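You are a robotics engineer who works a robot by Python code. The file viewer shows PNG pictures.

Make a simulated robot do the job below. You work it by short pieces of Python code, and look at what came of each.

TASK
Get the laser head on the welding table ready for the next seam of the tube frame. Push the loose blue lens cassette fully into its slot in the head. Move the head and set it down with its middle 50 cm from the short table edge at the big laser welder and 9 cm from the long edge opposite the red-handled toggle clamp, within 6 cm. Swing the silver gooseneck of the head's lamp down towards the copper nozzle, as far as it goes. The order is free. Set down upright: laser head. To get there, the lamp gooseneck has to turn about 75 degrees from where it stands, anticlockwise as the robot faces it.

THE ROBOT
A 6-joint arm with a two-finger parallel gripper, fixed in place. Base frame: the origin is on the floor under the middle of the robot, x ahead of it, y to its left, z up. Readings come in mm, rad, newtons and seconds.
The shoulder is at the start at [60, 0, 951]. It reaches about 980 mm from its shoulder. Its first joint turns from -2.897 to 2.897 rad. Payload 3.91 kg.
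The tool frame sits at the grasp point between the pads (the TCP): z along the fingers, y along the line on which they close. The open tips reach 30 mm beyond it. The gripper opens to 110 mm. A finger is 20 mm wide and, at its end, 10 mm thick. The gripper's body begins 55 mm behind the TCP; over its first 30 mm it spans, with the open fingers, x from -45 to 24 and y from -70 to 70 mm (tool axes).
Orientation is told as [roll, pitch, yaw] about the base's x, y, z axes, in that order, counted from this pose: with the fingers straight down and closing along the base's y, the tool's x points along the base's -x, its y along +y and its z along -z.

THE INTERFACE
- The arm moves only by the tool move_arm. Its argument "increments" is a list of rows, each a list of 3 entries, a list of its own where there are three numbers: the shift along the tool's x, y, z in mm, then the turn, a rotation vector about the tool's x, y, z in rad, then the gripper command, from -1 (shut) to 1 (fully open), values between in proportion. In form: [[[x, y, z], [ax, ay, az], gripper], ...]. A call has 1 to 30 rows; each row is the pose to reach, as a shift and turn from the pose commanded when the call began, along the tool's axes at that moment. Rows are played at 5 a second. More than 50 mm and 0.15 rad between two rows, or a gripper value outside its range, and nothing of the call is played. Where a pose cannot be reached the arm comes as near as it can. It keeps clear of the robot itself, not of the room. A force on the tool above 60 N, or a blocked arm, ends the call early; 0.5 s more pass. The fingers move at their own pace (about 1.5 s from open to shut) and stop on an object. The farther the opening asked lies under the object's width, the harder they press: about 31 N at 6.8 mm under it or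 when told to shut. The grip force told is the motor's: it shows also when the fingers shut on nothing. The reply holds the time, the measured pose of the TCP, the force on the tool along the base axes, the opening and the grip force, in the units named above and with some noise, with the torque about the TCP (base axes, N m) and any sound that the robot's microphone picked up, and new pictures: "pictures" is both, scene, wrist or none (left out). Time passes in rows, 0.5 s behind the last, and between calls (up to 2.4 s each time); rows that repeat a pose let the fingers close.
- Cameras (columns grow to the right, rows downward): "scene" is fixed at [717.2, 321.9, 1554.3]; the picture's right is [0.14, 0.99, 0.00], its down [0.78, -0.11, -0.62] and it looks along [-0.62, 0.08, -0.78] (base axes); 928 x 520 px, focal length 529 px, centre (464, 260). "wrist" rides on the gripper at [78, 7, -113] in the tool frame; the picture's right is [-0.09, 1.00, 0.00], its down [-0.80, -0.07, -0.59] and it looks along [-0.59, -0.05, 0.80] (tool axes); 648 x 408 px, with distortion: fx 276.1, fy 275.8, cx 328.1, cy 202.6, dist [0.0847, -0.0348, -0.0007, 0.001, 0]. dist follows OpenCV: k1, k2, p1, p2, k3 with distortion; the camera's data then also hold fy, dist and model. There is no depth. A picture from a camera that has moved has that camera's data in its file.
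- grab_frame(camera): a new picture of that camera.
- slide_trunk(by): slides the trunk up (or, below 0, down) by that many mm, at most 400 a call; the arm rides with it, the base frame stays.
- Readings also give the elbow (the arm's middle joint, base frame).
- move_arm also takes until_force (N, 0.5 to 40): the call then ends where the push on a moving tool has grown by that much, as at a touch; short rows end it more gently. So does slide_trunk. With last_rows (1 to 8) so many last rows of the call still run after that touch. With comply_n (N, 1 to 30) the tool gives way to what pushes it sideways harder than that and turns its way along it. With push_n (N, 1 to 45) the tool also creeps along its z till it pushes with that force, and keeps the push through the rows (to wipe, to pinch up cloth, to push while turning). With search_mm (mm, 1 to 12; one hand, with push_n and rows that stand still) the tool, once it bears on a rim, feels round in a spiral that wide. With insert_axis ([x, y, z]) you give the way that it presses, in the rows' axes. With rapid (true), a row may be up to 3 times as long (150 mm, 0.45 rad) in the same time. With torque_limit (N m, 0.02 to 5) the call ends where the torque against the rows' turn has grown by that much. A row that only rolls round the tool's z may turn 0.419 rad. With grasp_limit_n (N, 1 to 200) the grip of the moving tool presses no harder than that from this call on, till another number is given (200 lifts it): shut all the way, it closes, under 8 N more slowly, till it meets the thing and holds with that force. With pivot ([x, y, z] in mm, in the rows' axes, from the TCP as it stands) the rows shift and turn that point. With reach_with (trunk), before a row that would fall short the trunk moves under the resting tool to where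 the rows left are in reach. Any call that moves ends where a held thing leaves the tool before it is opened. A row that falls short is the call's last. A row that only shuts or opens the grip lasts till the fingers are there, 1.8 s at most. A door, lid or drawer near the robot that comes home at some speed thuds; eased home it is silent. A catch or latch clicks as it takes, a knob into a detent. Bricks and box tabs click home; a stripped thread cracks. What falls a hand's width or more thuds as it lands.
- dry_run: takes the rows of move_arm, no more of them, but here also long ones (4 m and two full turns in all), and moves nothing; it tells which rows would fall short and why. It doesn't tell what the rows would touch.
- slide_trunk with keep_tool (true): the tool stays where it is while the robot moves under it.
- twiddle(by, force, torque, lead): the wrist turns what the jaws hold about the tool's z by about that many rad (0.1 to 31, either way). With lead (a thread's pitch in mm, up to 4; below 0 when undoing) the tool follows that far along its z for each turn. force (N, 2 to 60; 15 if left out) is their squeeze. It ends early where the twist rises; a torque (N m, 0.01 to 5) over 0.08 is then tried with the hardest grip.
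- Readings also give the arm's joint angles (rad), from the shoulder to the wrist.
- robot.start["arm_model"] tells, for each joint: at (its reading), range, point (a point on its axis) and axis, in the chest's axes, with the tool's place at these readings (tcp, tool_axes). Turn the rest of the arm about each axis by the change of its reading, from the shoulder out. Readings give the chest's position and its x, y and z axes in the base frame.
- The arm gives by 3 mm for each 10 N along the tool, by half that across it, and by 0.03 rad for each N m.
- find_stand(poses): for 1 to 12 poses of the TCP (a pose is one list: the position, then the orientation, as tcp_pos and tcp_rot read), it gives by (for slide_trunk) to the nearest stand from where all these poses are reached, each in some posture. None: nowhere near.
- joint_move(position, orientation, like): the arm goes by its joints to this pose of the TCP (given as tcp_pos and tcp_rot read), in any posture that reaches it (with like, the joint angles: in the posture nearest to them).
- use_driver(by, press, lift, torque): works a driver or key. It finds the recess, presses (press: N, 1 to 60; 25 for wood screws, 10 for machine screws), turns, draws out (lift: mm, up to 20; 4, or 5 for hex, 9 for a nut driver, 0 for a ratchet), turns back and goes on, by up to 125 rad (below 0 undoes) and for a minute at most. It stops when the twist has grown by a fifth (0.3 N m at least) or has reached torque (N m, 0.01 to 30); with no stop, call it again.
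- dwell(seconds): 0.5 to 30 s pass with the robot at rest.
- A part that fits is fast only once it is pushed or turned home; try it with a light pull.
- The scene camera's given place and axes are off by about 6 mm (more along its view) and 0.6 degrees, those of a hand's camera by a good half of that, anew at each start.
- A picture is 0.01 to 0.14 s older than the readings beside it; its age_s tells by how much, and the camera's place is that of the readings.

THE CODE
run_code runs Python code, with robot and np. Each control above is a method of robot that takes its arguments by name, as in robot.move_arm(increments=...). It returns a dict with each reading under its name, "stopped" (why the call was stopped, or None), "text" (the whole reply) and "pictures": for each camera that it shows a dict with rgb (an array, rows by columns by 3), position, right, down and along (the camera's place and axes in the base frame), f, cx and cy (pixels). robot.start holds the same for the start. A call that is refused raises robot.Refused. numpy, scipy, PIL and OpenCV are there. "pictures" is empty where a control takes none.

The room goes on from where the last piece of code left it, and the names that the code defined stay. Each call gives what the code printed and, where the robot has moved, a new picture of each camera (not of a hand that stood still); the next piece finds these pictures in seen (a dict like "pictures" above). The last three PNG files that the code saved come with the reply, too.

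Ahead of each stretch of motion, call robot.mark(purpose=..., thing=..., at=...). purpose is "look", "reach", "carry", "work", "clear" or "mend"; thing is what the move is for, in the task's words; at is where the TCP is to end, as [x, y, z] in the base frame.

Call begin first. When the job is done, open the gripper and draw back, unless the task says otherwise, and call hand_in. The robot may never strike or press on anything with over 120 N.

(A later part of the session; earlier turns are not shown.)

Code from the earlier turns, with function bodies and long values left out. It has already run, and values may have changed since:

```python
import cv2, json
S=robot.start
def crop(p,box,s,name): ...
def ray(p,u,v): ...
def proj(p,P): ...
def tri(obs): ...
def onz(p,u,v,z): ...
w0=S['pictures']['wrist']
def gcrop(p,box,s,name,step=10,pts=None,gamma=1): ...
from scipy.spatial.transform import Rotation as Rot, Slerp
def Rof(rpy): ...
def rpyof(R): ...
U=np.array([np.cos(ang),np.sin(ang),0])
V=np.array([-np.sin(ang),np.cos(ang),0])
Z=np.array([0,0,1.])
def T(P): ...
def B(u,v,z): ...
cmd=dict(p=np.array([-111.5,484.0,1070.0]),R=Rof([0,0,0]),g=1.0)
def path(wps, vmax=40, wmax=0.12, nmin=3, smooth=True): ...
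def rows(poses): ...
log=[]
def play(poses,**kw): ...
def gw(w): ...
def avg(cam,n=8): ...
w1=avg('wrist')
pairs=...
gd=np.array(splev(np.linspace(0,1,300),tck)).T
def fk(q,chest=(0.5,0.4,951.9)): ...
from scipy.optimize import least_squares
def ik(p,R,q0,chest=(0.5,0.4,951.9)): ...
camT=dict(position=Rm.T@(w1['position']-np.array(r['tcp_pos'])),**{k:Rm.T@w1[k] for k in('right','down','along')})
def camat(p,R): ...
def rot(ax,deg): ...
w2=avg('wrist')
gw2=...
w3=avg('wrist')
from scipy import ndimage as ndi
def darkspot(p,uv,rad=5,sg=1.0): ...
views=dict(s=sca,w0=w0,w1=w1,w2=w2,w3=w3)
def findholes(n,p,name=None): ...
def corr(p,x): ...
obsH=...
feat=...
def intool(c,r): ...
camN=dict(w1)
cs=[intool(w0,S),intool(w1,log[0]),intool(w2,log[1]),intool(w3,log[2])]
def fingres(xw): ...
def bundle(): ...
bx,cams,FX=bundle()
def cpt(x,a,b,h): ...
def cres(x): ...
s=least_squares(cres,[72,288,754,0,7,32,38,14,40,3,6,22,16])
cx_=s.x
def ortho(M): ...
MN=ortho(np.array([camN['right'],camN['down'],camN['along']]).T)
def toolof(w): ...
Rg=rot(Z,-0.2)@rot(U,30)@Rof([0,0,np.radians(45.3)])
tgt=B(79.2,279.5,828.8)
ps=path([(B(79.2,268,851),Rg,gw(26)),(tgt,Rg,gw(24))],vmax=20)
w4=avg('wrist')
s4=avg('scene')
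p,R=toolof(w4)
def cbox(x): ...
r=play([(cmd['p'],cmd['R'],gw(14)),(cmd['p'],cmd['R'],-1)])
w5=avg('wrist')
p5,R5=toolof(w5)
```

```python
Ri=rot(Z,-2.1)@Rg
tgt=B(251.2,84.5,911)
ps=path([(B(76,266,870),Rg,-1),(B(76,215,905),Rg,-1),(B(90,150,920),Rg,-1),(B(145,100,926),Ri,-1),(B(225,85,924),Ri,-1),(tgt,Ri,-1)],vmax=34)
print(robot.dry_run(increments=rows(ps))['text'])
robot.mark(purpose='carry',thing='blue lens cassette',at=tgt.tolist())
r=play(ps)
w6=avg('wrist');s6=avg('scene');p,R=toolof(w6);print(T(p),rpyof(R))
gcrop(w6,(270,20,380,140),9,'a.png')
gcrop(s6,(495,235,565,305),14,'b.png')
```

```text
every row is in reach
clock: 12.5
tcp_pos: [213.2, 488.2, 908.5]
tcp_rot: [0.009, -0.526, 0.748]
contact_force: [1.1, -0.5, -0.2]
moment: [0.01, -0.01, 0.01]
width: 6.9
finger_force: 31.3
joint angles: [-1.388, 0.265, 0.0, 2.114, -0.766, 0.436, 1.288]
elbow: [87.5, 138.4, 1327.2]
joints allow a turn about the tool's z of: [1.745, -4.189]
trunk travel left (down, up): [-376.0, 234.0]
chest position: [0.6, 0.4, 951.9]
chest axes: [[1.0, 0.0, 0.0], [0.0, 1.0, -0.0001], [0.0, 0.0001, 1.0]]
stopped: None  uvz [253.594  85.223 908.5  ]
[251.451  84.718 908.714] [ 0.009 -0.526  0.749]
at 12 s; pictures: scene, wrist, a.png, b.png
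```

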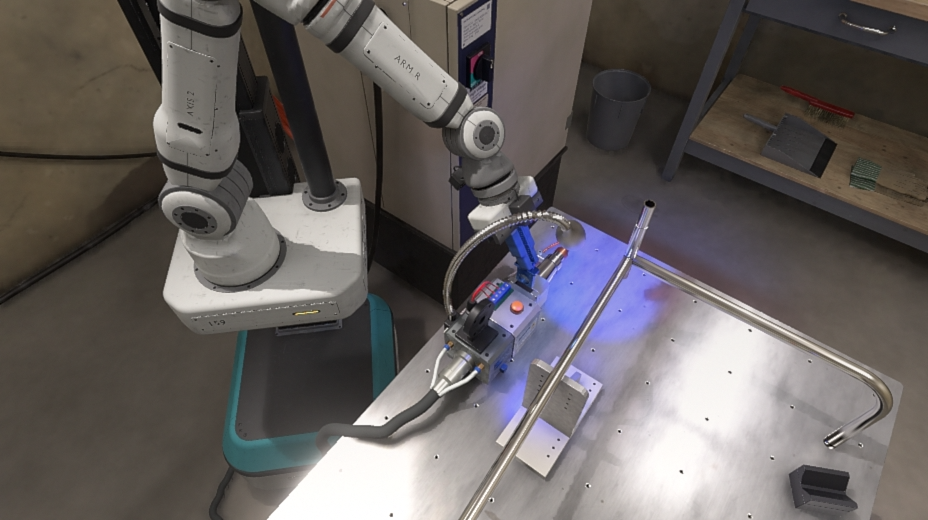

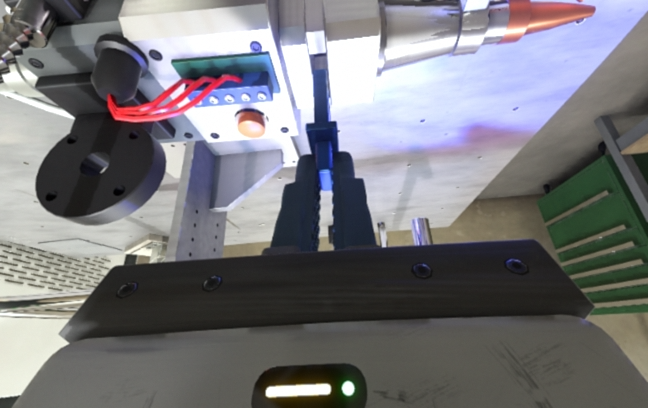

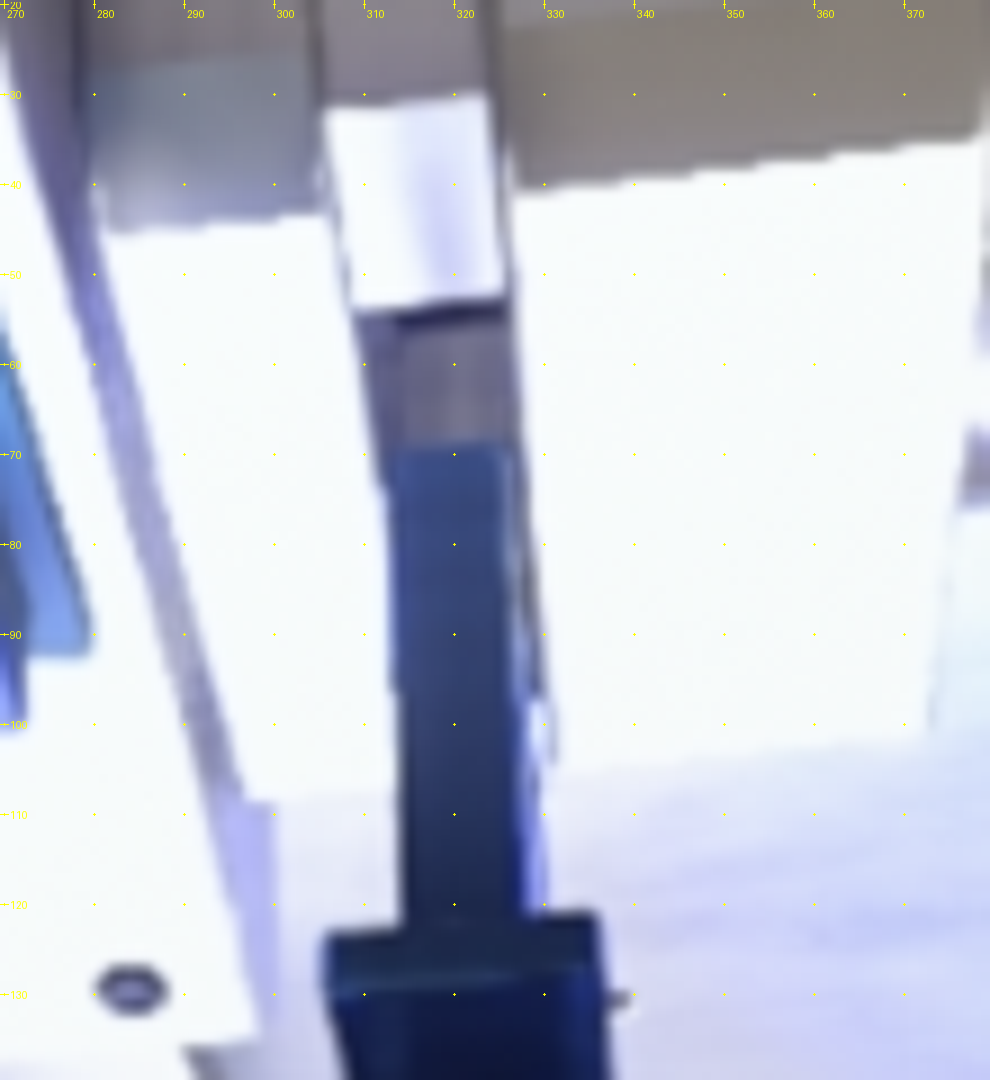

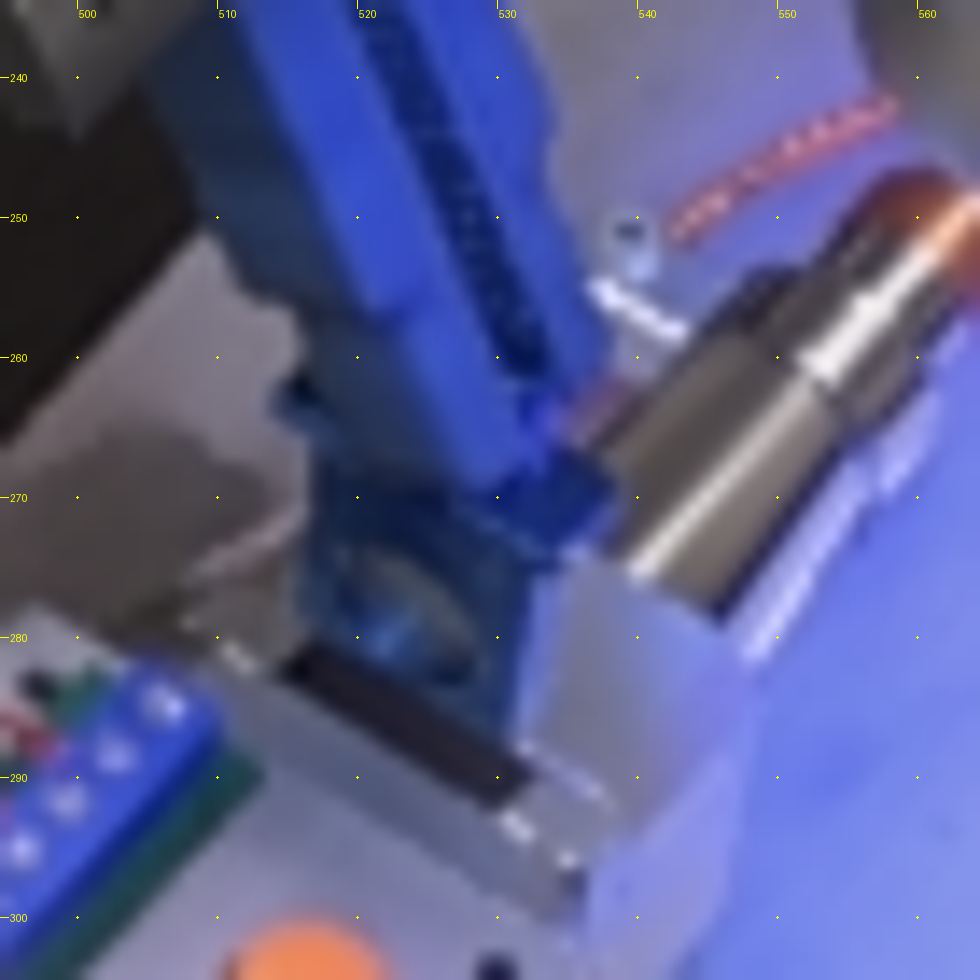

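```python
def blob(p,uv,R=9):
    g=p['rgb'].astype(float)[...,:2].mean(2);u,v=int(round(uv[0])),int(round(uv[1]));a=g[v-R:v+R+1,u-R:u+R+1]
    bg=np.percentile(a,65);m=ndi.binary_fill_holes(a<(bg+a[R-3:R+4,R-3:R+4].min())/2);lab,_=ndi.label(m);y,x=ndi.center_of_mass(lab==lab[R,R]);return (u-R+x,v-R+y)
views['w6']=w6;views['w5']=w5
for k,uv in dict(sA=(284,129),sB=(214.5,135),sC=(255.5,46.5),sD=(188,135),sF=(36,63)).items():
    feat[k]['w6']=blob(w6,uv);print(k,feat[k]['w6'],proj(corr(w6,bx[11:17]),FX[k]))
feat['sG']=dict(w6=blob(w6,(156,55)),w1=(263.8,181))
for ij,uv in {(1,2):(157,17),(0,3):(366,135.6),(1,3):(240,146),(2,3):(114,155.5)}.items(): obsH.append(('w5',*ij,np.array(blob(w5,uv,12))))
bx,cams,FX=bundle()
c6=cams['w6']
for n,uv in dict(slot1=(326,52.7),slot2=(308.6,54.4),blk1=(379.5,34.5),blk2=(373,102)).items():
    a,b=pairs[n];X,e=tri([(cams['s'],*a),(cams['w1'],*b),(c6,*uv),(c6,*uv),(c6,*uv)]);print(n,T(X),e)
for uv in[(326,52.7),(308.6,54.4),(305.5,31.7),(323.7,30),(312,73),(330.3,97),(327,41),(280.7,45.6),(297,108.5),(331,106)]: print(uv,T(onz(c6,*uv,820.5)))
s=least_squares(cres,cx_);cx_=s.x;print(cx_)
# cassette pose now
def cres6(y):
    bt,bw,bh,ft,fw,fh,tt,tw,th=cx_[4:];Rr=Rot.from_rotvec(np.radians(y[3:])).as_matrix()
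    O=[('w6',(bt/2,-bw/2,0),(312.3,69.8)),('w6',(-bt/2,-bw/2,0),(325.3,68.4)),('w6',(ft/2,-fw/2,bh),(305,123)),('w6',(-ft/2,-fw/2,bh),(336.3,120.3)),
    ('w6',(ft/2,-fw/2,bh+fh),(305.2,129.4)),('w6',(-ft/2,-fw/2,bh+fh),(336.6,126.6)),('w6',(tt/2,-tw/2,bh+fh),(315.2,141.7)),('w6',(-tt/2,-tw/2,bh+fh),(329.8,140.6)),
    ('w6',(0,-tw/2,bh+fh+th),(323.3,169.7)),('w6',(0,tw/2,bh+fh+th),(326.2,190)),
    ('s',(bt/2,bw/2,0),(530.3,288)),('s',(ft/2,-fw/2,bh),(513.8,264)),('s',(ft/2,fw/2,bh),(533.3,275.3))]
    return np.r_[np.concatenate([proj(cams[n],B(*(y[:3]+Rr@P)))-uv for n,P,uv in O]),y[3]/.7]
s=least_squares(cres6,[252,95,830,0,0,-2]);print(s.x,s.fun)
```

```text
sA (np.float64(284.30555555555554), np.float64(129.47222222222223)) [282.892 129.101]
sB (np.float64(214.40540540540542), np.float64(135.32432432432432)) [212.605 134.865]
sC (np.float64(255.91666666666666), np.float64(49.22222222222222)) [253.471  43.997]
sD (np.float64(188.0), np.float64(135.0)) [185.758 134.568]
sF (np.float64(35.90566037735849), np.float64(62.943396226415096)) [31.081 61.414]
54 58 rms 0.5988856119390227 
grid [ 48.021  40.598  -0.291 750.258  99.881] 
scene [ 3.557  2.701  1.18  -0.343  0.096  0.182] 
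wrist [ 1.518 -1.801  5.362  0.042  0.161  0.134] [-0.083  0.031 -0.663  0.586 -0.214] 
 [[-0.229 -0.06  -0.086  0.008 -0.062 -0.005]
 [ 0.165  0.11   0.393  0.083  0.1    0.045]
 [ 0.069 -0.134 -0.102 -0.051 -0.02  -0.045]
 [-0.074  0.171  0.467 -0.026  0.094  0.031]
 [-0.535 -0.083 -0.732  0.008 -0.069 -0.035]
 [ 0.653  0.197  0.043 -0.036 -0.019  0.019]]
sA [283.844 126.566 831.075]
sB [335.735 124.49  831.194]
sE [399.187 121.943 829.474]
sD [355.543 123.63  829.131]
sF [396.576  56.181 829.106]
sC [281.156  61.203 832.479]
sG [332.728  58.287 831.576]
slot1 [246.801  78.77  819.729] [0.24, 0.82, 0.32, 0.32, 0.32]
slot2 [256.224  78.372 819.783] [1.12, 0.23, 0.43, 0.43, 0.43]
blk1 [216.584  73.021 819.519] [0.24, 0.85, 0.31, 0.31, 0.31]
blk2 [218.219 119.714 822.051] [0.87, 0.65, 0.09, 0.09, 0.09]
(326, 52.7) [246.465  78.015 820.5  ]
(308.6, 54.4) [256.5    77.532 820.5  ]
(305.5, 31.7) [255.767  64.345 820.5  ]
(323.7, 30) [246.112  64.881 820.5  ]
(312, 73) [256.68   90.271 820.5  ]
(330.3, 97) [247.508 111.551 820.5  ]
(327, 41) [245.087  71.158 820.5  ]
(280.7, 45.6) [270.775  70.004 820.5  ]
(297, 108.5) [272.385 118.414 820.5  ]
(331, 106) [247.901 120.089 820.5  ]
[ 79.17  290.084 750.93   -0.118   7.638  30.571  40.865  15.392  39.852
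   4.109   7.333  22.082  18.307]
[251.853  94.259 831.248   0.477   0.622  -2.681] [-0.054 -0.078  0.393  0.134  0.133  0.179 -0.298  0.439  0.029  0.514
 -0.157  0.882  0.147 -1.334 -0.439 -1.301  0.314  0.626  0.564  0.081
 -0.431 -0.001 -1.007 -0.065 -0.282  1.056  0.681]
at 12 s; pictures: none, as the robot has not moved
```

```python
bot=B(251.85,94.3,831.2);dR=rot(Z,.25)@rot(V,-.45)
pa=bot+dR@(cmd['p']-bot)+.25*U+.5*V;Ra=dR@cmd['R']
ps=[(pa-Z*d,Ra,-1) for d in np.r_[np.arange(4,45,4),47,50,52,54,56]]
robot.mark(purpose='work',thing='blue lens cassette',at=(pa-Z*52).tolist())
r=play(ps,until_force=10)
w7=avg('wrist');s7=avg('scene');p,R=toolof(w7);print(T(p),rpyof(R))
gcrop(w7,(260,70,390,210),8,'a.png')
gcrop(s7,(495,245,565,315),14,'b.png')
```

```text
clock: 16.3
tcp_pos: [212.1, 489.1, 858.1]
tcp_rot: [-0.004, -0.525, 0.755]
contact_force: [0.4, 0.5, 1.4]
moment: [0.06, 0.05, -0.05]
width: 6.9
finger_force: 30.6
joint angles: [-1.389, 0.361, 0.0, 2.145, -1.007, 0.365, 1.545]
elbow: [91.9, 174.7, 1310.7]
joints allow a turn about the tool's z of: [1.396, -4.538]
trunk travel left (down, up): [-376.0, 234.0]
chest position: [0.6, 0.3, 951.9]
chest axes: [[1.0, 0.0, 0.0], [0.0, 1.0, 0.0], [0.0, 0.0, 1.0]]
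heard: snap
stopped in row 16: the force on the tool changed by as much as was asked; the commanded pose now lies on the row's line, as far along as the tool got
stopped: stopped in row 16: the force on the tool changed by as much as was asked; the commanded pose now lies on the row's line, as far along as the tool got  uvz [252.179  85.089 858.1  ]
[251.904  84.994 857.27 ] [-0.004 -0.525  0.756]
at 16 s; pictures: scene, wrist, a.png, b.png
```

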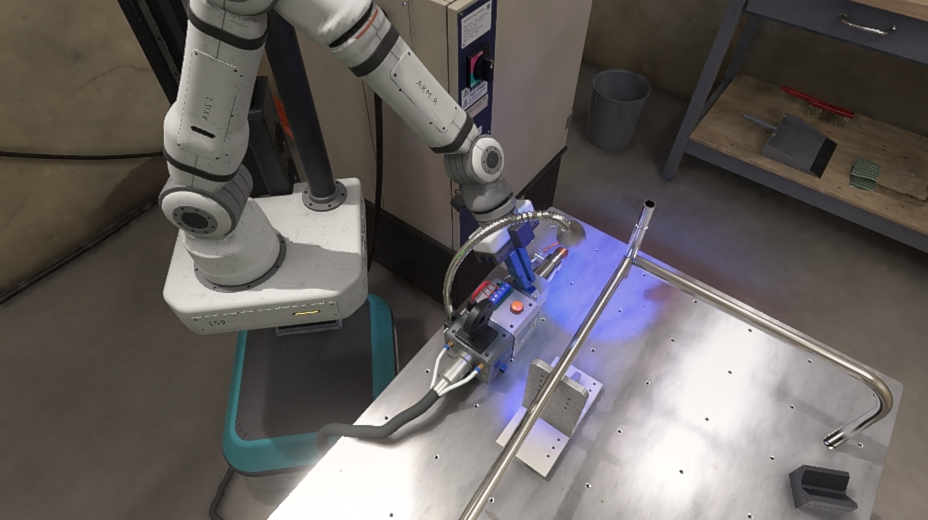

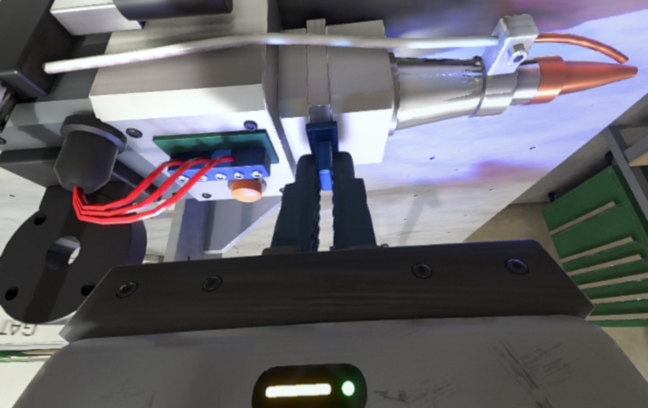

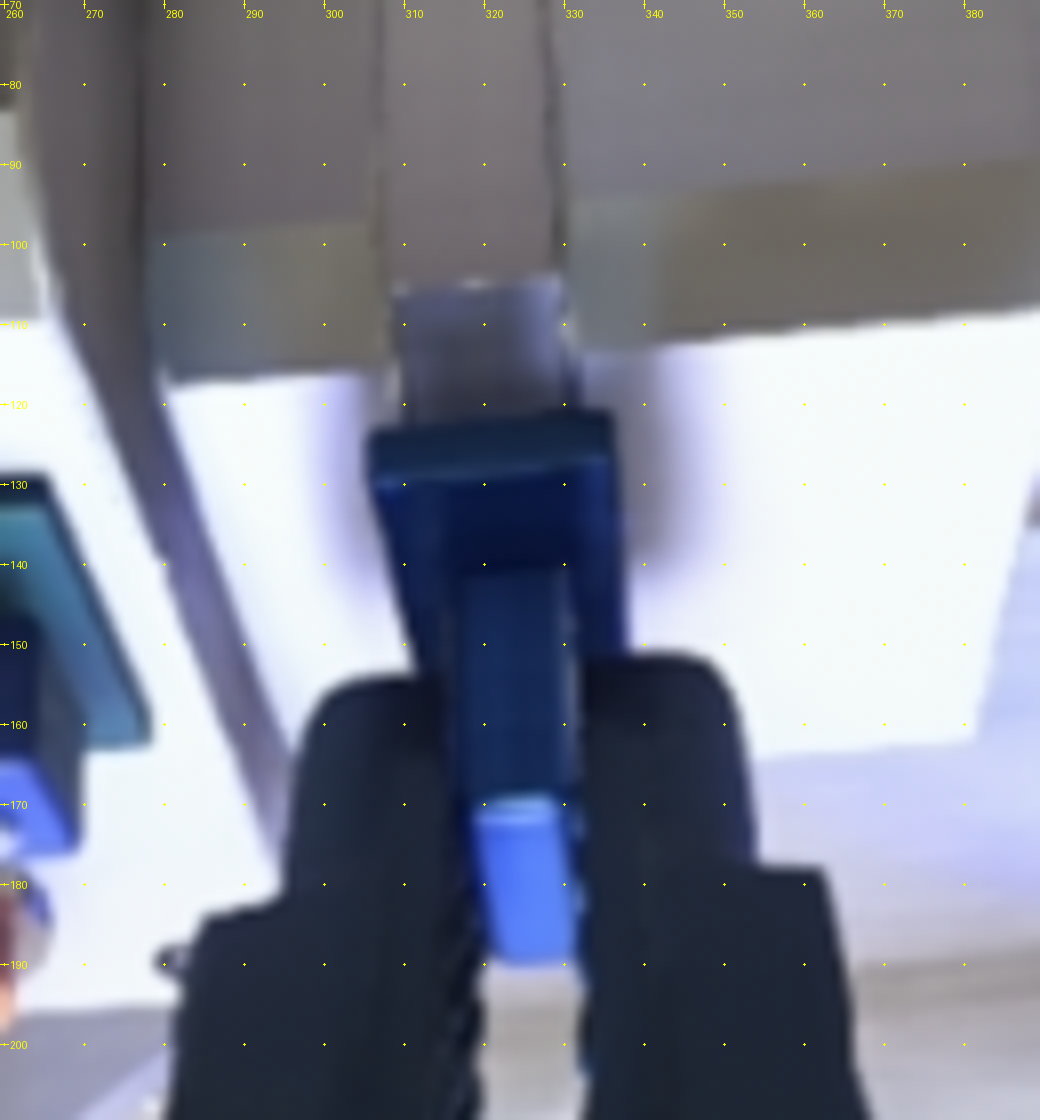

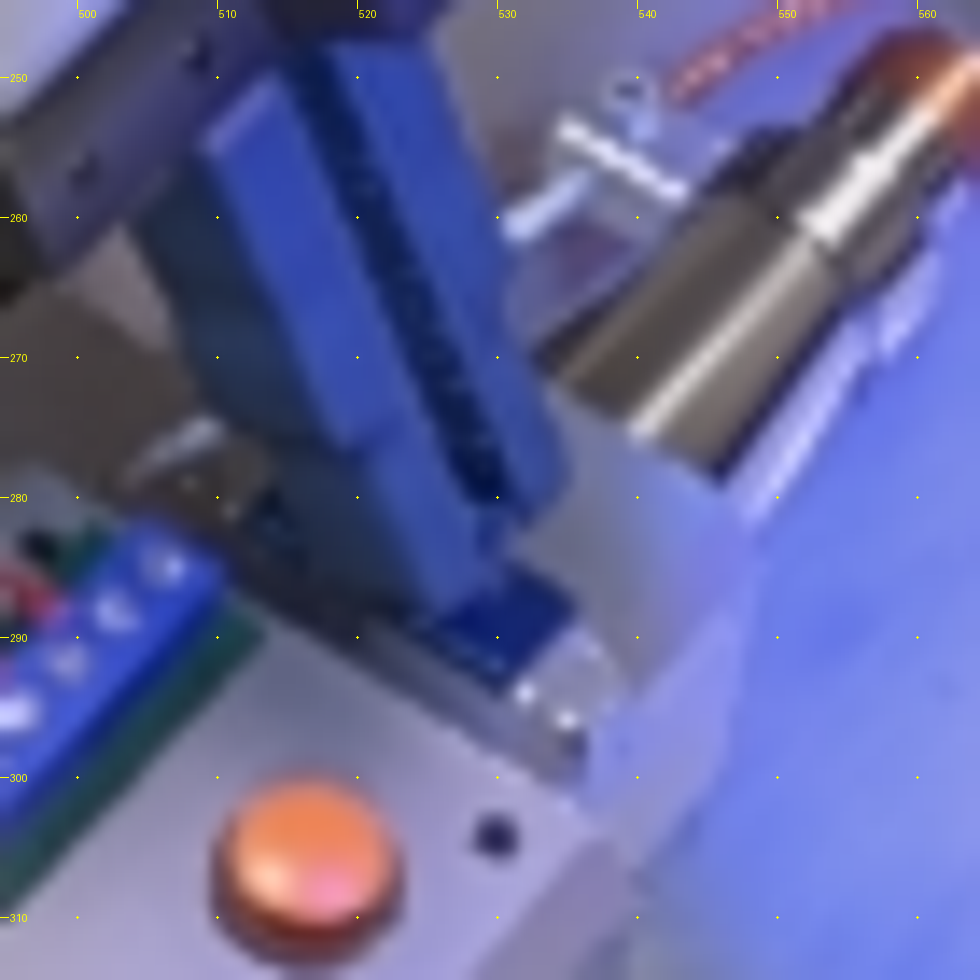

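```python
p7,R7=toolof(w7);cmd.update(p=(p7+np.array(r['tcp_pos']))/2,R=R7,g=-1)
p0=cmd['p'].copy()
robot.mark(purpose='work',thing='blue lens cassette',at=(p0+Z*1.5).tolist())
r=play([(p0+Z*d,R7,-1) for d in(.8,1.5,1.5,1.5)])
w8=avg('wrist');print(T(toolof(w8)[0]))
gcrop(w8,(260,70,390,210),8,'a.png')
for box in [(230,110,270,140),(490,30,540,70),(280,85,380,118),(300,122,340,195)]:
    a,b=[w['rgb'][box[1]:box[3],box[0]:box[2]].astype(np.float32).mean(2) for w in(w7,w8)]
    M=np.eye(2,3,dtype=np.float32);_,M=cv2.findTransformECC(a,b,M,cv2.MOTION_TRANSLATION);print(M[:,2])
```

```text
clock: 17.2
tcp_pos: [212.3, 489.1, 858.1]
tcp_rot: [-0.003, -0.523, 0.754]
contact_force: [-2.9, 1.1, -1.6]
mean force: [-2.68, -0.16, -2.88]
moment: [0.08, 0.09, -0.03]
width: 6.9
finger_force: 31.1
joint angles: [-1.388, 0.361, 0.0, 2.145, -1.002, 0.363, 1.538]
elbow: [91.9, 174.7, 1310.7]
joints allow a turn about the tool's z of: [1.396, -4.538]
trunk travel left (down, up): [-376.0, 234.0]
chest position: [0.4, 0.5, 951.9]
chest axes: [[1.0, 0.0, 0.0002], [0.0, 1.0, -0.0002], [-0.0002, 0.0002, 1.0]]
stopped: None  uvz [252.321  85.23  858.1  ]
[251.972  85.184 857.363]
[ 0.153 -0.172]
[ 0.042 -0.128]
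[-0.272 -0.22 ]
[ 0.043 -0.023]
at 17 s; pictures: scene, wrist, a.png
```

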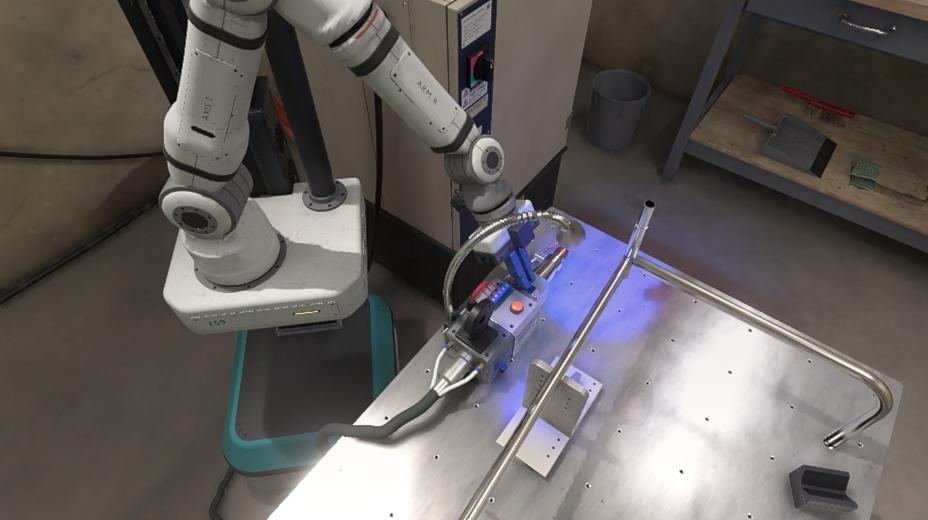

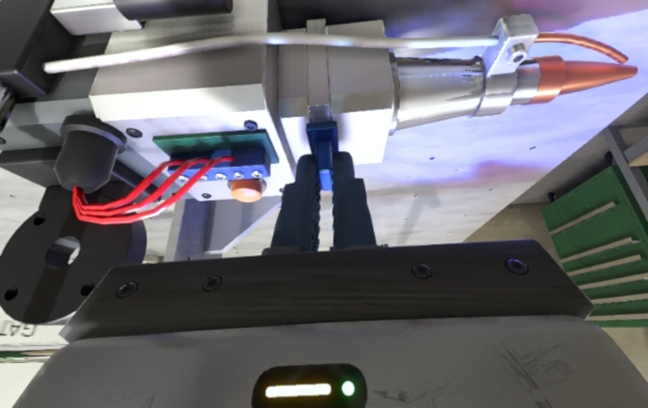

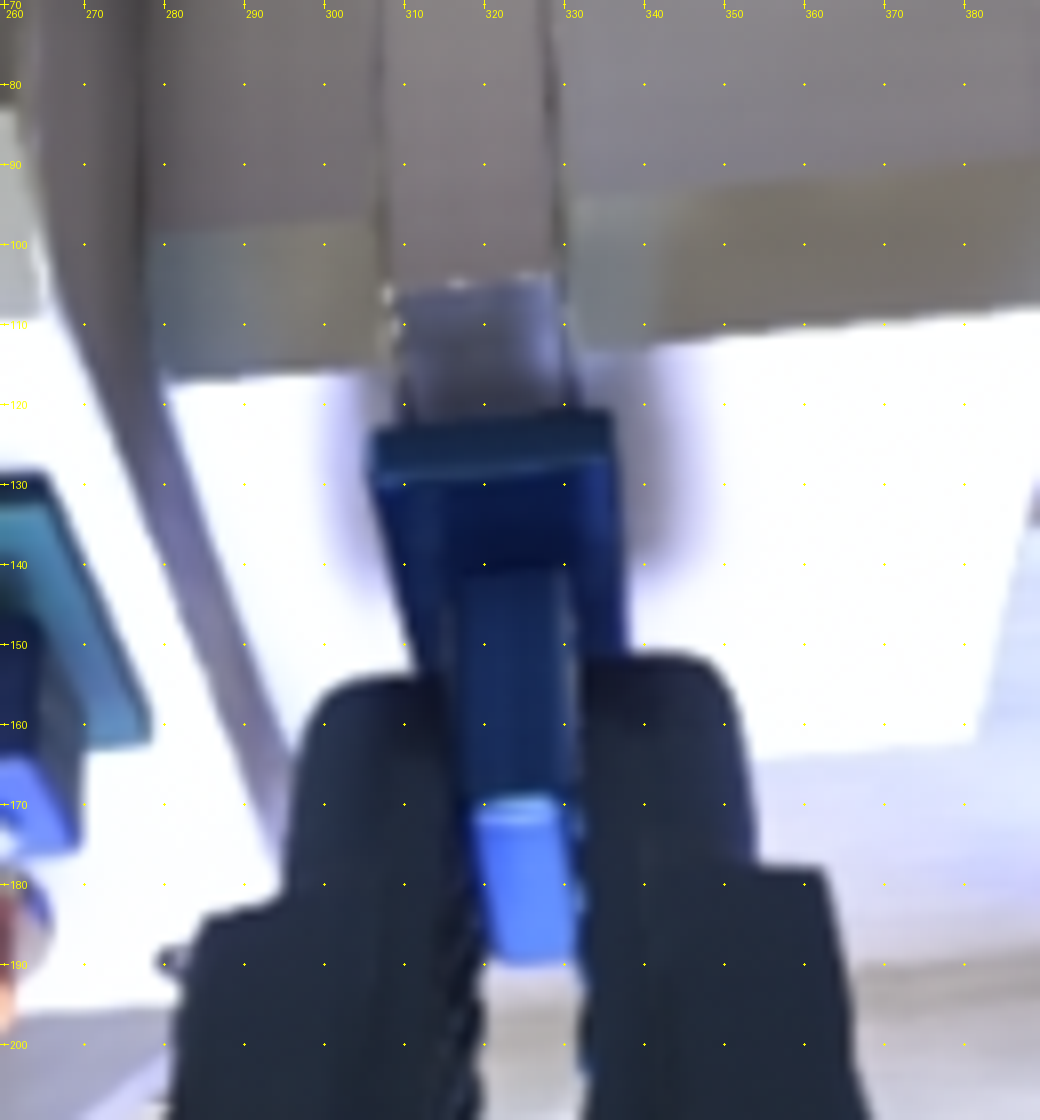

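```python
gcrop(w6,(0,0,190,240),6,'a.png',gamma=.6)
gcrop(w8,(0,0,160,160),7,'b.png',gamma=.6)
for b in gw2:
    res=[tri([(cams['s'],*a),(cams['w2'],*b)]) for a in gd];e=np.array([x[1][0] for x in res])
    print(b,[(T(res[i][0]).round(0).tolist()) for i in range(300) if e[i]<=e[max(i-1,0)] and e[i]<=e[min(i+1,299)] and e[i]<1])
print(T(tri([(cams['s'],570,235),(cams['w2'],222,166)])[0]))
```

```text
(88, 0) [[378.0, 34.0, 845.0], [293.0, 21.0, 930.0]]
(81, 20) [[383.0, 34.0, 874.0], [312.0, 24.0, 939.0]]
(75, 40) [[384.0, 35.0, 904.0], [333.0, 27.0, 947.0], [332.0, 27.0, 947.0]]
(73, 60) [[388.0, 39.0, 928.0], [349.0, 33.0, 957.0]]
(73.5, 80) [[394.0, 45.0, 948.0], [362.0, 40.0, 970.0]]
(75.5, 100) [[404.0, 54.0, 965.0], [372.0, 47.0, 986.0]]
(78, 120) [[416.0, 63.0, 983.0], [380.0, 55.0, 1003.0], [380.0, 55.0, 1003.0]]
(81, 140) [[429.0, 73.0, 1000.0], [387.0, 64.0, 1021.0]]
(86, 160) [[446.0, 87.0, 1016.0], [391.0, 73.0, 1040.0]]
(93, 180) [[464.0, 103.0, 1032.0], [392.0, 84.0, 1060.0]]
(104, 200) [[483.0, 125.0, 1050.0], [390.0, 97.0, 1081.0], [390.0, 97.0, 1081.0]]
(118, 220) [[386.0, 112.0, 1102.0]]
(135, 238) [[381.0, 130.0, 1121.0]]
(158, 246.5) [[369.0, 150.0, 1130.0]]
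(175, 242) [[356.0, 162.0, 1125.0]]
(188, 232) [[344.0, 170.0, 1114.0]]
(198, 217) [[330.0, 171.0, 1097.0]]
[ 290.873  169.236 1039.183]
at 17 s; pictures: a.png, b.png
```

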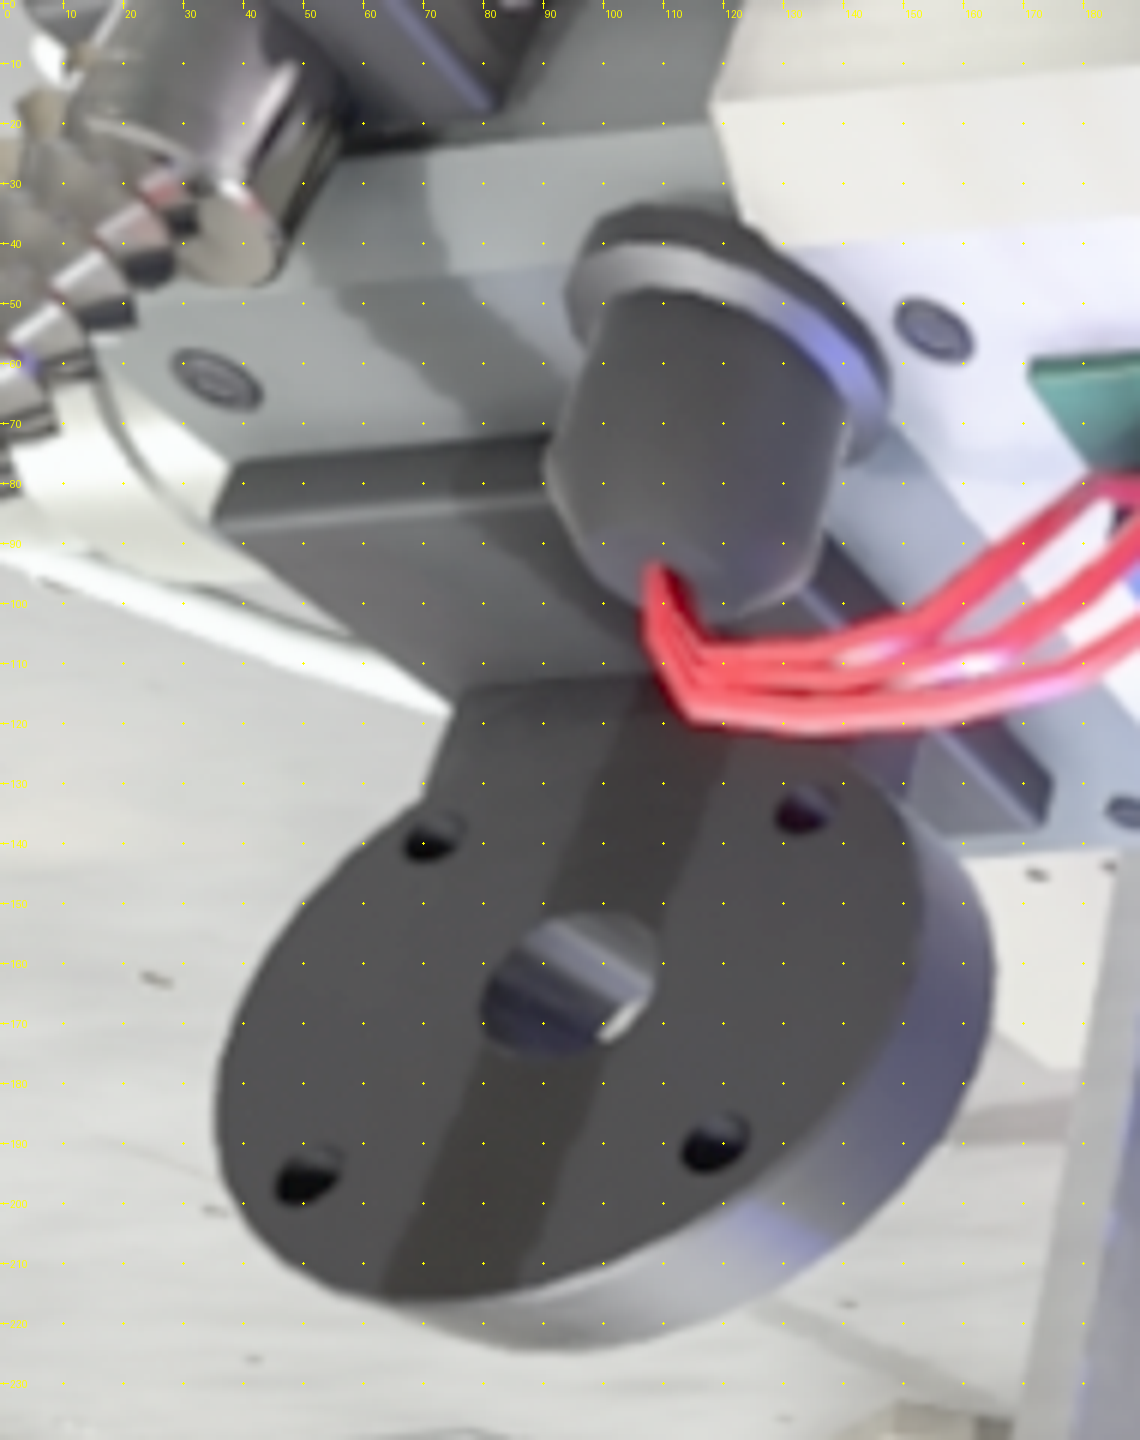

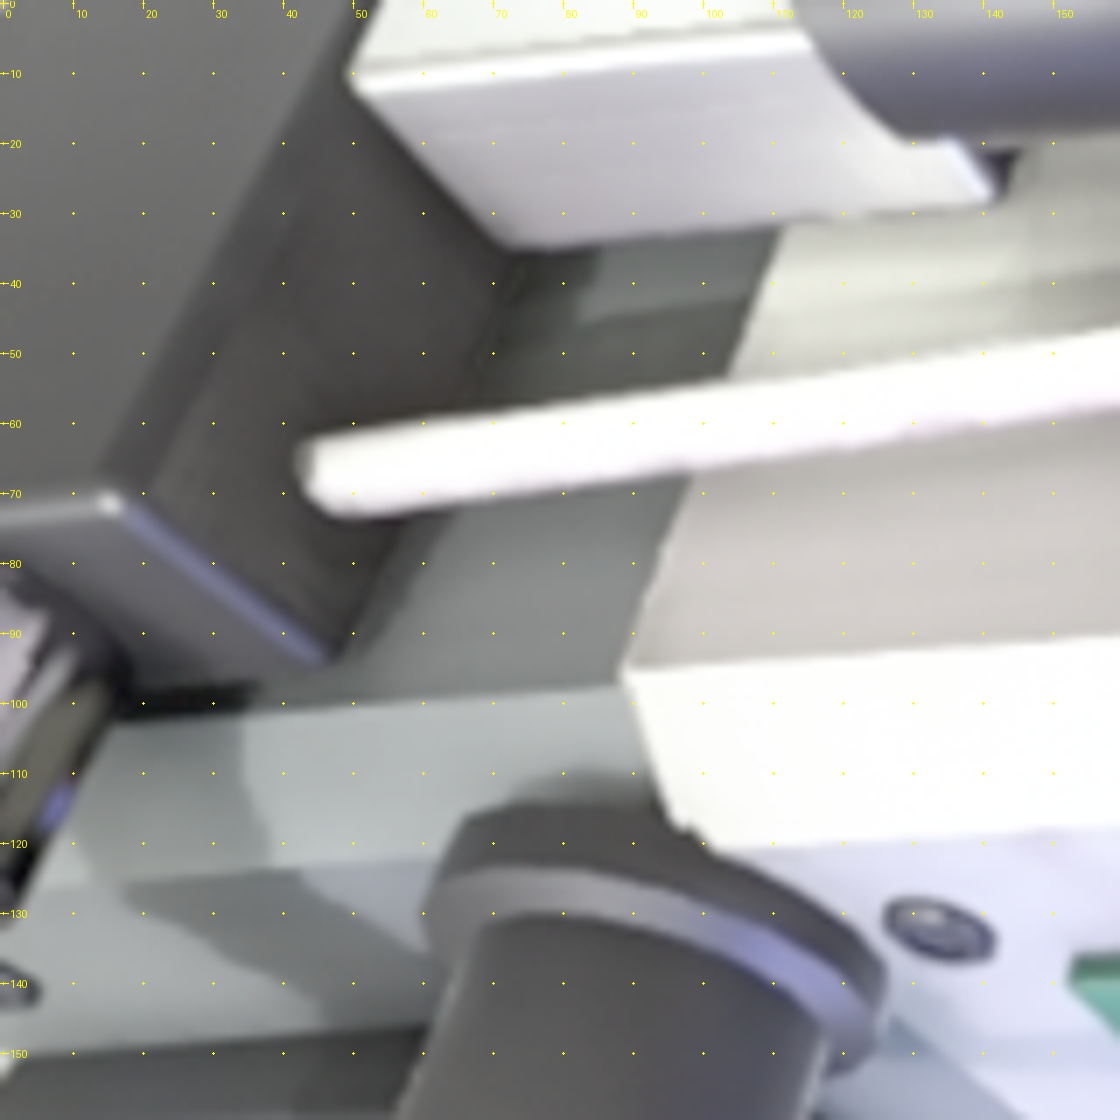

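```python
Uh=rot(Z,-2.3)@U;Vh=rot(Z,-2.3)@V
print(T(tri([(cams['s'],451.3,312.5),(cams['w1'],239.5,189),(cams['w6'],26,32)])[0]))
H=B(376,35,830);G0=B(390,57,999)
def swingpose(a,tilt=55,G=None,off=10):
    G=G0 if G is None else G
    Rs=rot(Z,-2.3)@rot(V,2)@rot(U,tilt)@Rof([0,0,np.radians(45.3)]);M=rot(Vh,-a)
    return H+M@(G-off*Rs[:,2]-H),M@Rs
for tilt in (45,55,65):
    print('tilt',tilt)
    q=r['joint angles'];pg,Rs=swingpose(0,tilt)
    ps=path([(cmd['p']-cmd['R'][:,2]*50,cmd['R'],0),(B(300,0,975),rot(Uh,(tilt-30)*.6)@cmd['R'],0),(pg-Rs[:,2]*65,Rs,0),(pg,Rs,0)])
    ps+=[(*swingpose(a,tilt),0) for a in range(10,91,10)]
    for i,(p,R,g) in enumerate(ps):
        q,e=ik(p,R,q)
        if i%2==0 or i==len(ps)-1: print(T(p).round(),q.round(2),round(e,2),fk(q)[2][3].round(),fk(q)[2][5].round())
    print(robot.dry_run(increments=rows(ps))['text'])
print(onz(cams['s'],324,195,795))
```

```text
[374.735  34.456 836.333]
tilt 45
[252.  79. 870.] [-1.4   0.33  0.    2.16 -0.96  0.38  1.51] 0.0 [  89.  163. 1318.] [ 132.  415. 1048.]
[264.  44. 921.] [-1.44  0.16  0.    2.23 -0.9   0.45  1.45] 0.0 [  74.  101. 1341.] [ 111.  377. 1094.]
[298.   3. 972.] [-1.47 -0.06  0.    2.37 -1.01  0.51  1.54] 0.0 [  62.   14. 1354.] [  93.  311. 1132.]
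[ 352.    2. 1020.] [-1.33 -0.23  0.    2.41 -0.91  0.47  1.31] 0.0 [  47.  -53. 1350.] [ 126.  263. 1171.]
[ 390.   21. 1035.] [-1.18 -0.26  0.    2.41 -0.84  0.37  1.14] 0.0 [  35.  -62. 1348.] [ 162.  244. 1180.]
[ 390.   50. 1006.] [-1.14 -0.15  0.    2.39 -1.07  0.28  1.35] 0.0 [  52.  -19. 1353.] [ 183.  265. 1151.]
[ 329.   52. 1000.] [-1.44  0.02  0.    2.27 -1.2   0.72  1.45] 0.0 [  67.   44. 1351.] [ 107.  346. 1138.]
[274.  55. 973.] [-1.62  0.25  0.    2.13 -1.23  1.06  1.41] 0.0 [  54.  137. 1330.] [  39.  419. 1088.]
[231.  56. 930.] [-1.72  0.51  0.    1.99 -1.25  1.33  1.33] 0.0 [  25.  227. 1282.] [ -13.  475. 1006.]
[206.  57. 874.] [-1.77  0.78  0.    1.87 -1.3   1.55  1.24] 0.0 [  -1.  301. 1211.] [-43. 507. 904.]
[201.  58. 843.] [-1.78  0.9   0.    1.82 -1.34  1.65  1.18] 0.0 [ -10.  330. 1170.] [-49. 513. 848.]
every row is in reach
tilt 55
[252.  79. 870.] [-1.4   0.33  0.    2.16 -0.97  0.38  1.51] 0.0 [  89.  163. 1318.] [ 132.  415. 1048.]
[263.  45. 920.] [-1.44  0.16  0.    2.24 -0.98  0.44  1.53] 0.0 [  74.  102. 1340.] [ 108.  376. 1091.]
[296.   4. 970.] [-1.5  -0.05  0.    2.41 -1.27  0.52  1.82] 0.0 [  62.   17. 1353.] [  83.  304. 1117.]
[ 351.   -3. 1014.] [-1.39 -0.24  0.    2.5  -1.38  0.48  1.81] 0.0 [  50.  -57. 1349.] [ 106.  247. 1143.]
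[ 389.   16. 1028.] [-1.23 -0.28  0.    2.52 -1.61  0.37  1.93] 0.0 [  36.  -68. 1347.] [ 141.  226. 1145.]
[ 390.   49. 1005.] [-1.18 -0.15  0.    2.49 -1.92  0.35  2.22] 0.0 [  52.  -20. 1353.] [ 164.  249. 1122.]
[329.  51. 999.] [-1.46  0.01  0.    2.37 -1.55  0.73  1.79] 0.0 [  65.   41. 1352.] [  96.  323. 1111.]
[275.  53. 972.] [-1.64  0.24  0.    2.24 -1.47  1.04  1.62] 0.0 [  52.  131. 1332.] [  34.  389. 1065.]
[232.  55. 929.] [-1.74  0.49  0.    2.1  -1.44  1.28  1.47] 0.0 [  24.  219. 1287.] [-14. 440. 991.]
[207.  56. 873.] [-1.79  0.74  0.    1.99 -1.46  1.49  1.33] 0.0 [  -3.  291. 1222.] [-42. 470. 898.]
[202.  56. 843.] [-1.79  0.86  0.    1.94 -1.49  1.58  1.26] 0.0 [ -12.  320. 1184.] [-47. 475. 847.]
every row is in reach
tilt 65
[252.  79. 870.] [-1.4   0.33  0.    2.16 -0.96  0.38  1.51] 0.0 [  89.  163. 1318.] [ 132.  415. 1048.]
[262.  46. 919.] [-1.45  0.17  0.    2.25 -1.05  0.44  1.6 ] 0.0 [  73.  104. 1340.] [ 106.  375. 1087.]
[292.  10. 963.] [-1.52 -0.02  0.    2.43 -1.47  0.54  2.03] 0.0 [  62.   30. 1353.] [  76.  304. 1101.]
[ 346.   -6. 1004.] [-1.45 -0.21  0.    2.58 -1.76  0.59  2.23] 0.0 [  56.  -44. 1351.] [  89.  238. 1112.]
[ 389.   11. 1021.] [-1.28 -0.25  0.    2.63 -2.13  0.56  2.48] 0.0 [  43.  -60. 1349.] [ 123.  211. 1107.]
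[ 390.   48. 1003.] [-1.21 -0.12  0.    2.58 -2.33  0.57  2.65] 0.0 [  57.   -8. 1354.] [ 150.  237. 1090.]
[330.  50. 997.] [-1.48  0.03  0.    2.46 -1.88  0.83  2.11] 0.0 [  65.   49. 1351.] [  89.  303. 1080.]
[275.  53. 971.] [-1.65  0.24  0.    2.33 -1.72  1.07  1.83] 0.0 [  51.  132. 1331.] [  33.  362. 1039.]
[233.  54. 928.] [-1.74  0.48  0.    2.21 -1.65  1.28  1.62] 0.0 [  24.  214. 1290.] [ -9. 407. 974.]
[208.  55. 873.] [-1.79  0.71  0.    2.1  -1.65  1.45  1.44] 0.0 [  -1.  284. 1230.] [-34. 434. 891.]
[203.  55. 843.] [-1.79  0.83  0.    2.06 -1.66  1.53  1.35] 0.0 [ -10.  313. 1195.] [-38. 439. 846.]
would fall short: row 7, 8, 9, 10, 11 (row 7: joint 3 at its end (1 is at the shoulder); short by 8.0 mm and 0.017 rad; another posture of the arm reaches the last pose; with reach_with the robot looks for a place from which the rows are in reach)
[-74.04  150.932 795.   ]
at 17 s; pictures: scene, wrist
```

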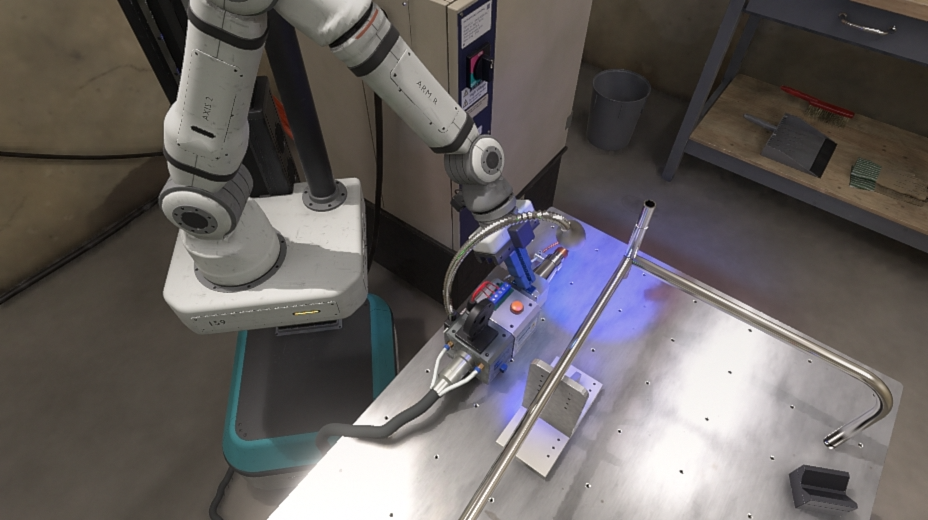

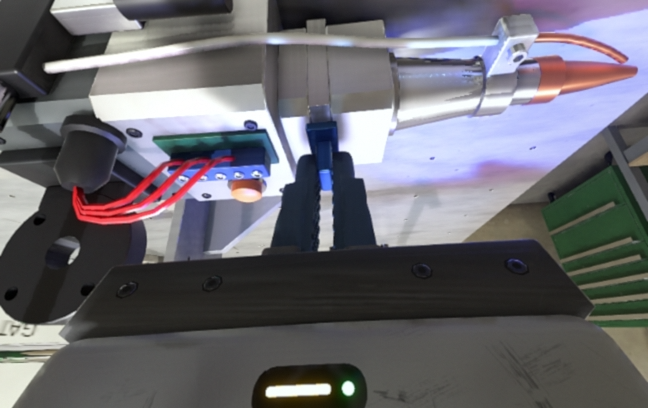

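```python
H=B(375,35,831)
pg,Rs=swingpose(0,50);p0=cmd['p']-Z*1.2;Rc=cmd['R']
robot.mark(purpose='clear',thing='blue lens cassette',at=p0.tolist())
r=play([(p0,Rc,gw(15))])
tgt=pg-Rs[:,2]*25-Vh*22
ps=path([(p0-Rc[:,2]*32,Rc,gw(15)),(B(290,22,965),rot(Uh,12)@Rc,gw(30)),(B(355,5,1012),Rs,gw(38)),(tgt,Rs,gw(38))],vmax=34)
robot.mark(purpose='reach',thing='lamp gooseneck',at=tgt.tolist())
r=play(ps)
w9=avg('wrist');s9=avg('scene');p,R=toolof(w9);print(T(p),rpyof(R),T(cmd['p']),rpyof(cmd['R']))
GN=np.array([(378,34,845),(383,34,874),(384,35,904),(386,38,930),(388,43,955),(389,49,976),(390,57,999),(391,65,1020),(391,73,1040),(392,84,1060),(390,97,1081),(386,112,1102),(381,130,1121),(369,150,1130),(356,162,1125),(344,170,1114),(330,171,1097),(291,169,1039)],float)
c9=corr(w9,bx[11:17])
gcrop(w9,(220,0,460,260),5,'a.png',pts=[proj(c9,B(*g)) for g in GN])
gcrop(s9,(495,245,565,315),14,'b.png')
```

```text
clock: 18.0
tcp_pos: [212.6, 489.3, 859.3]
tcp_rot: [-0.003, -0.523, 0.754]
contact_force: [-0.1, 0.0, 0.2]
moment: [-0.02, 0.01, 0.04]
width: 15.0
finger_force: 0.1
joint angles: [-1.388, 0.363, 0.0, 2.145, -1.002, 0.363, 1.536]
elbow: [91.9, 174.7, 1310.7]
joints allow a turn about the tool's z of: [1.396, -4.538]
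trunk travel left (down, up): [-376.0, 234.0]
chest position: [0.6, 0.4, 952.0]
chest axes: [[1.0, 0.0, 0.0], [0.0, 1.0, -0.0001], [0.0, 0.0001, 1.0]]
stopped: None  uvz [252.394  85.583 859.3  ]
clock: 20.4
tcp_pos: [255.4, 338.9, 1022.3]
tcp_rot: [0.057, -0.87, 0.712]
contact_force: [0.6, 0.3, -0.3]
moment: [-0.01, -0.03, 0.01]
width: 38.1
finger_force: 0.0
joint angles: [-1.211, -0.286, 0.0, 2.499, -1.279, 0.335, 1.593]
elbow: [32.0, -73.7, 1345.8]
joints allow a turn about the tool's z of: [1.396, -4.538]
trunk travel left (down, up): [-376.0, 234.0]
chest position: [0.6, 0.3, 951.9]
chest axes: [[1.0, 0.0, 0.0], [0.0, 1.0, 0.0], [0.0, 0.0, 1.0]]
stopped: None  uvz [ 388.606    8.784 1022.3  ]
[ 389.268    9.369 1021.992] [ 0.057 -0.873  0.714] [ 388.826    8.196 1021.484] [ 0.054 -0.872  0.709]
at 20 s; pictures: scene, wrist, a.png, b.png
```

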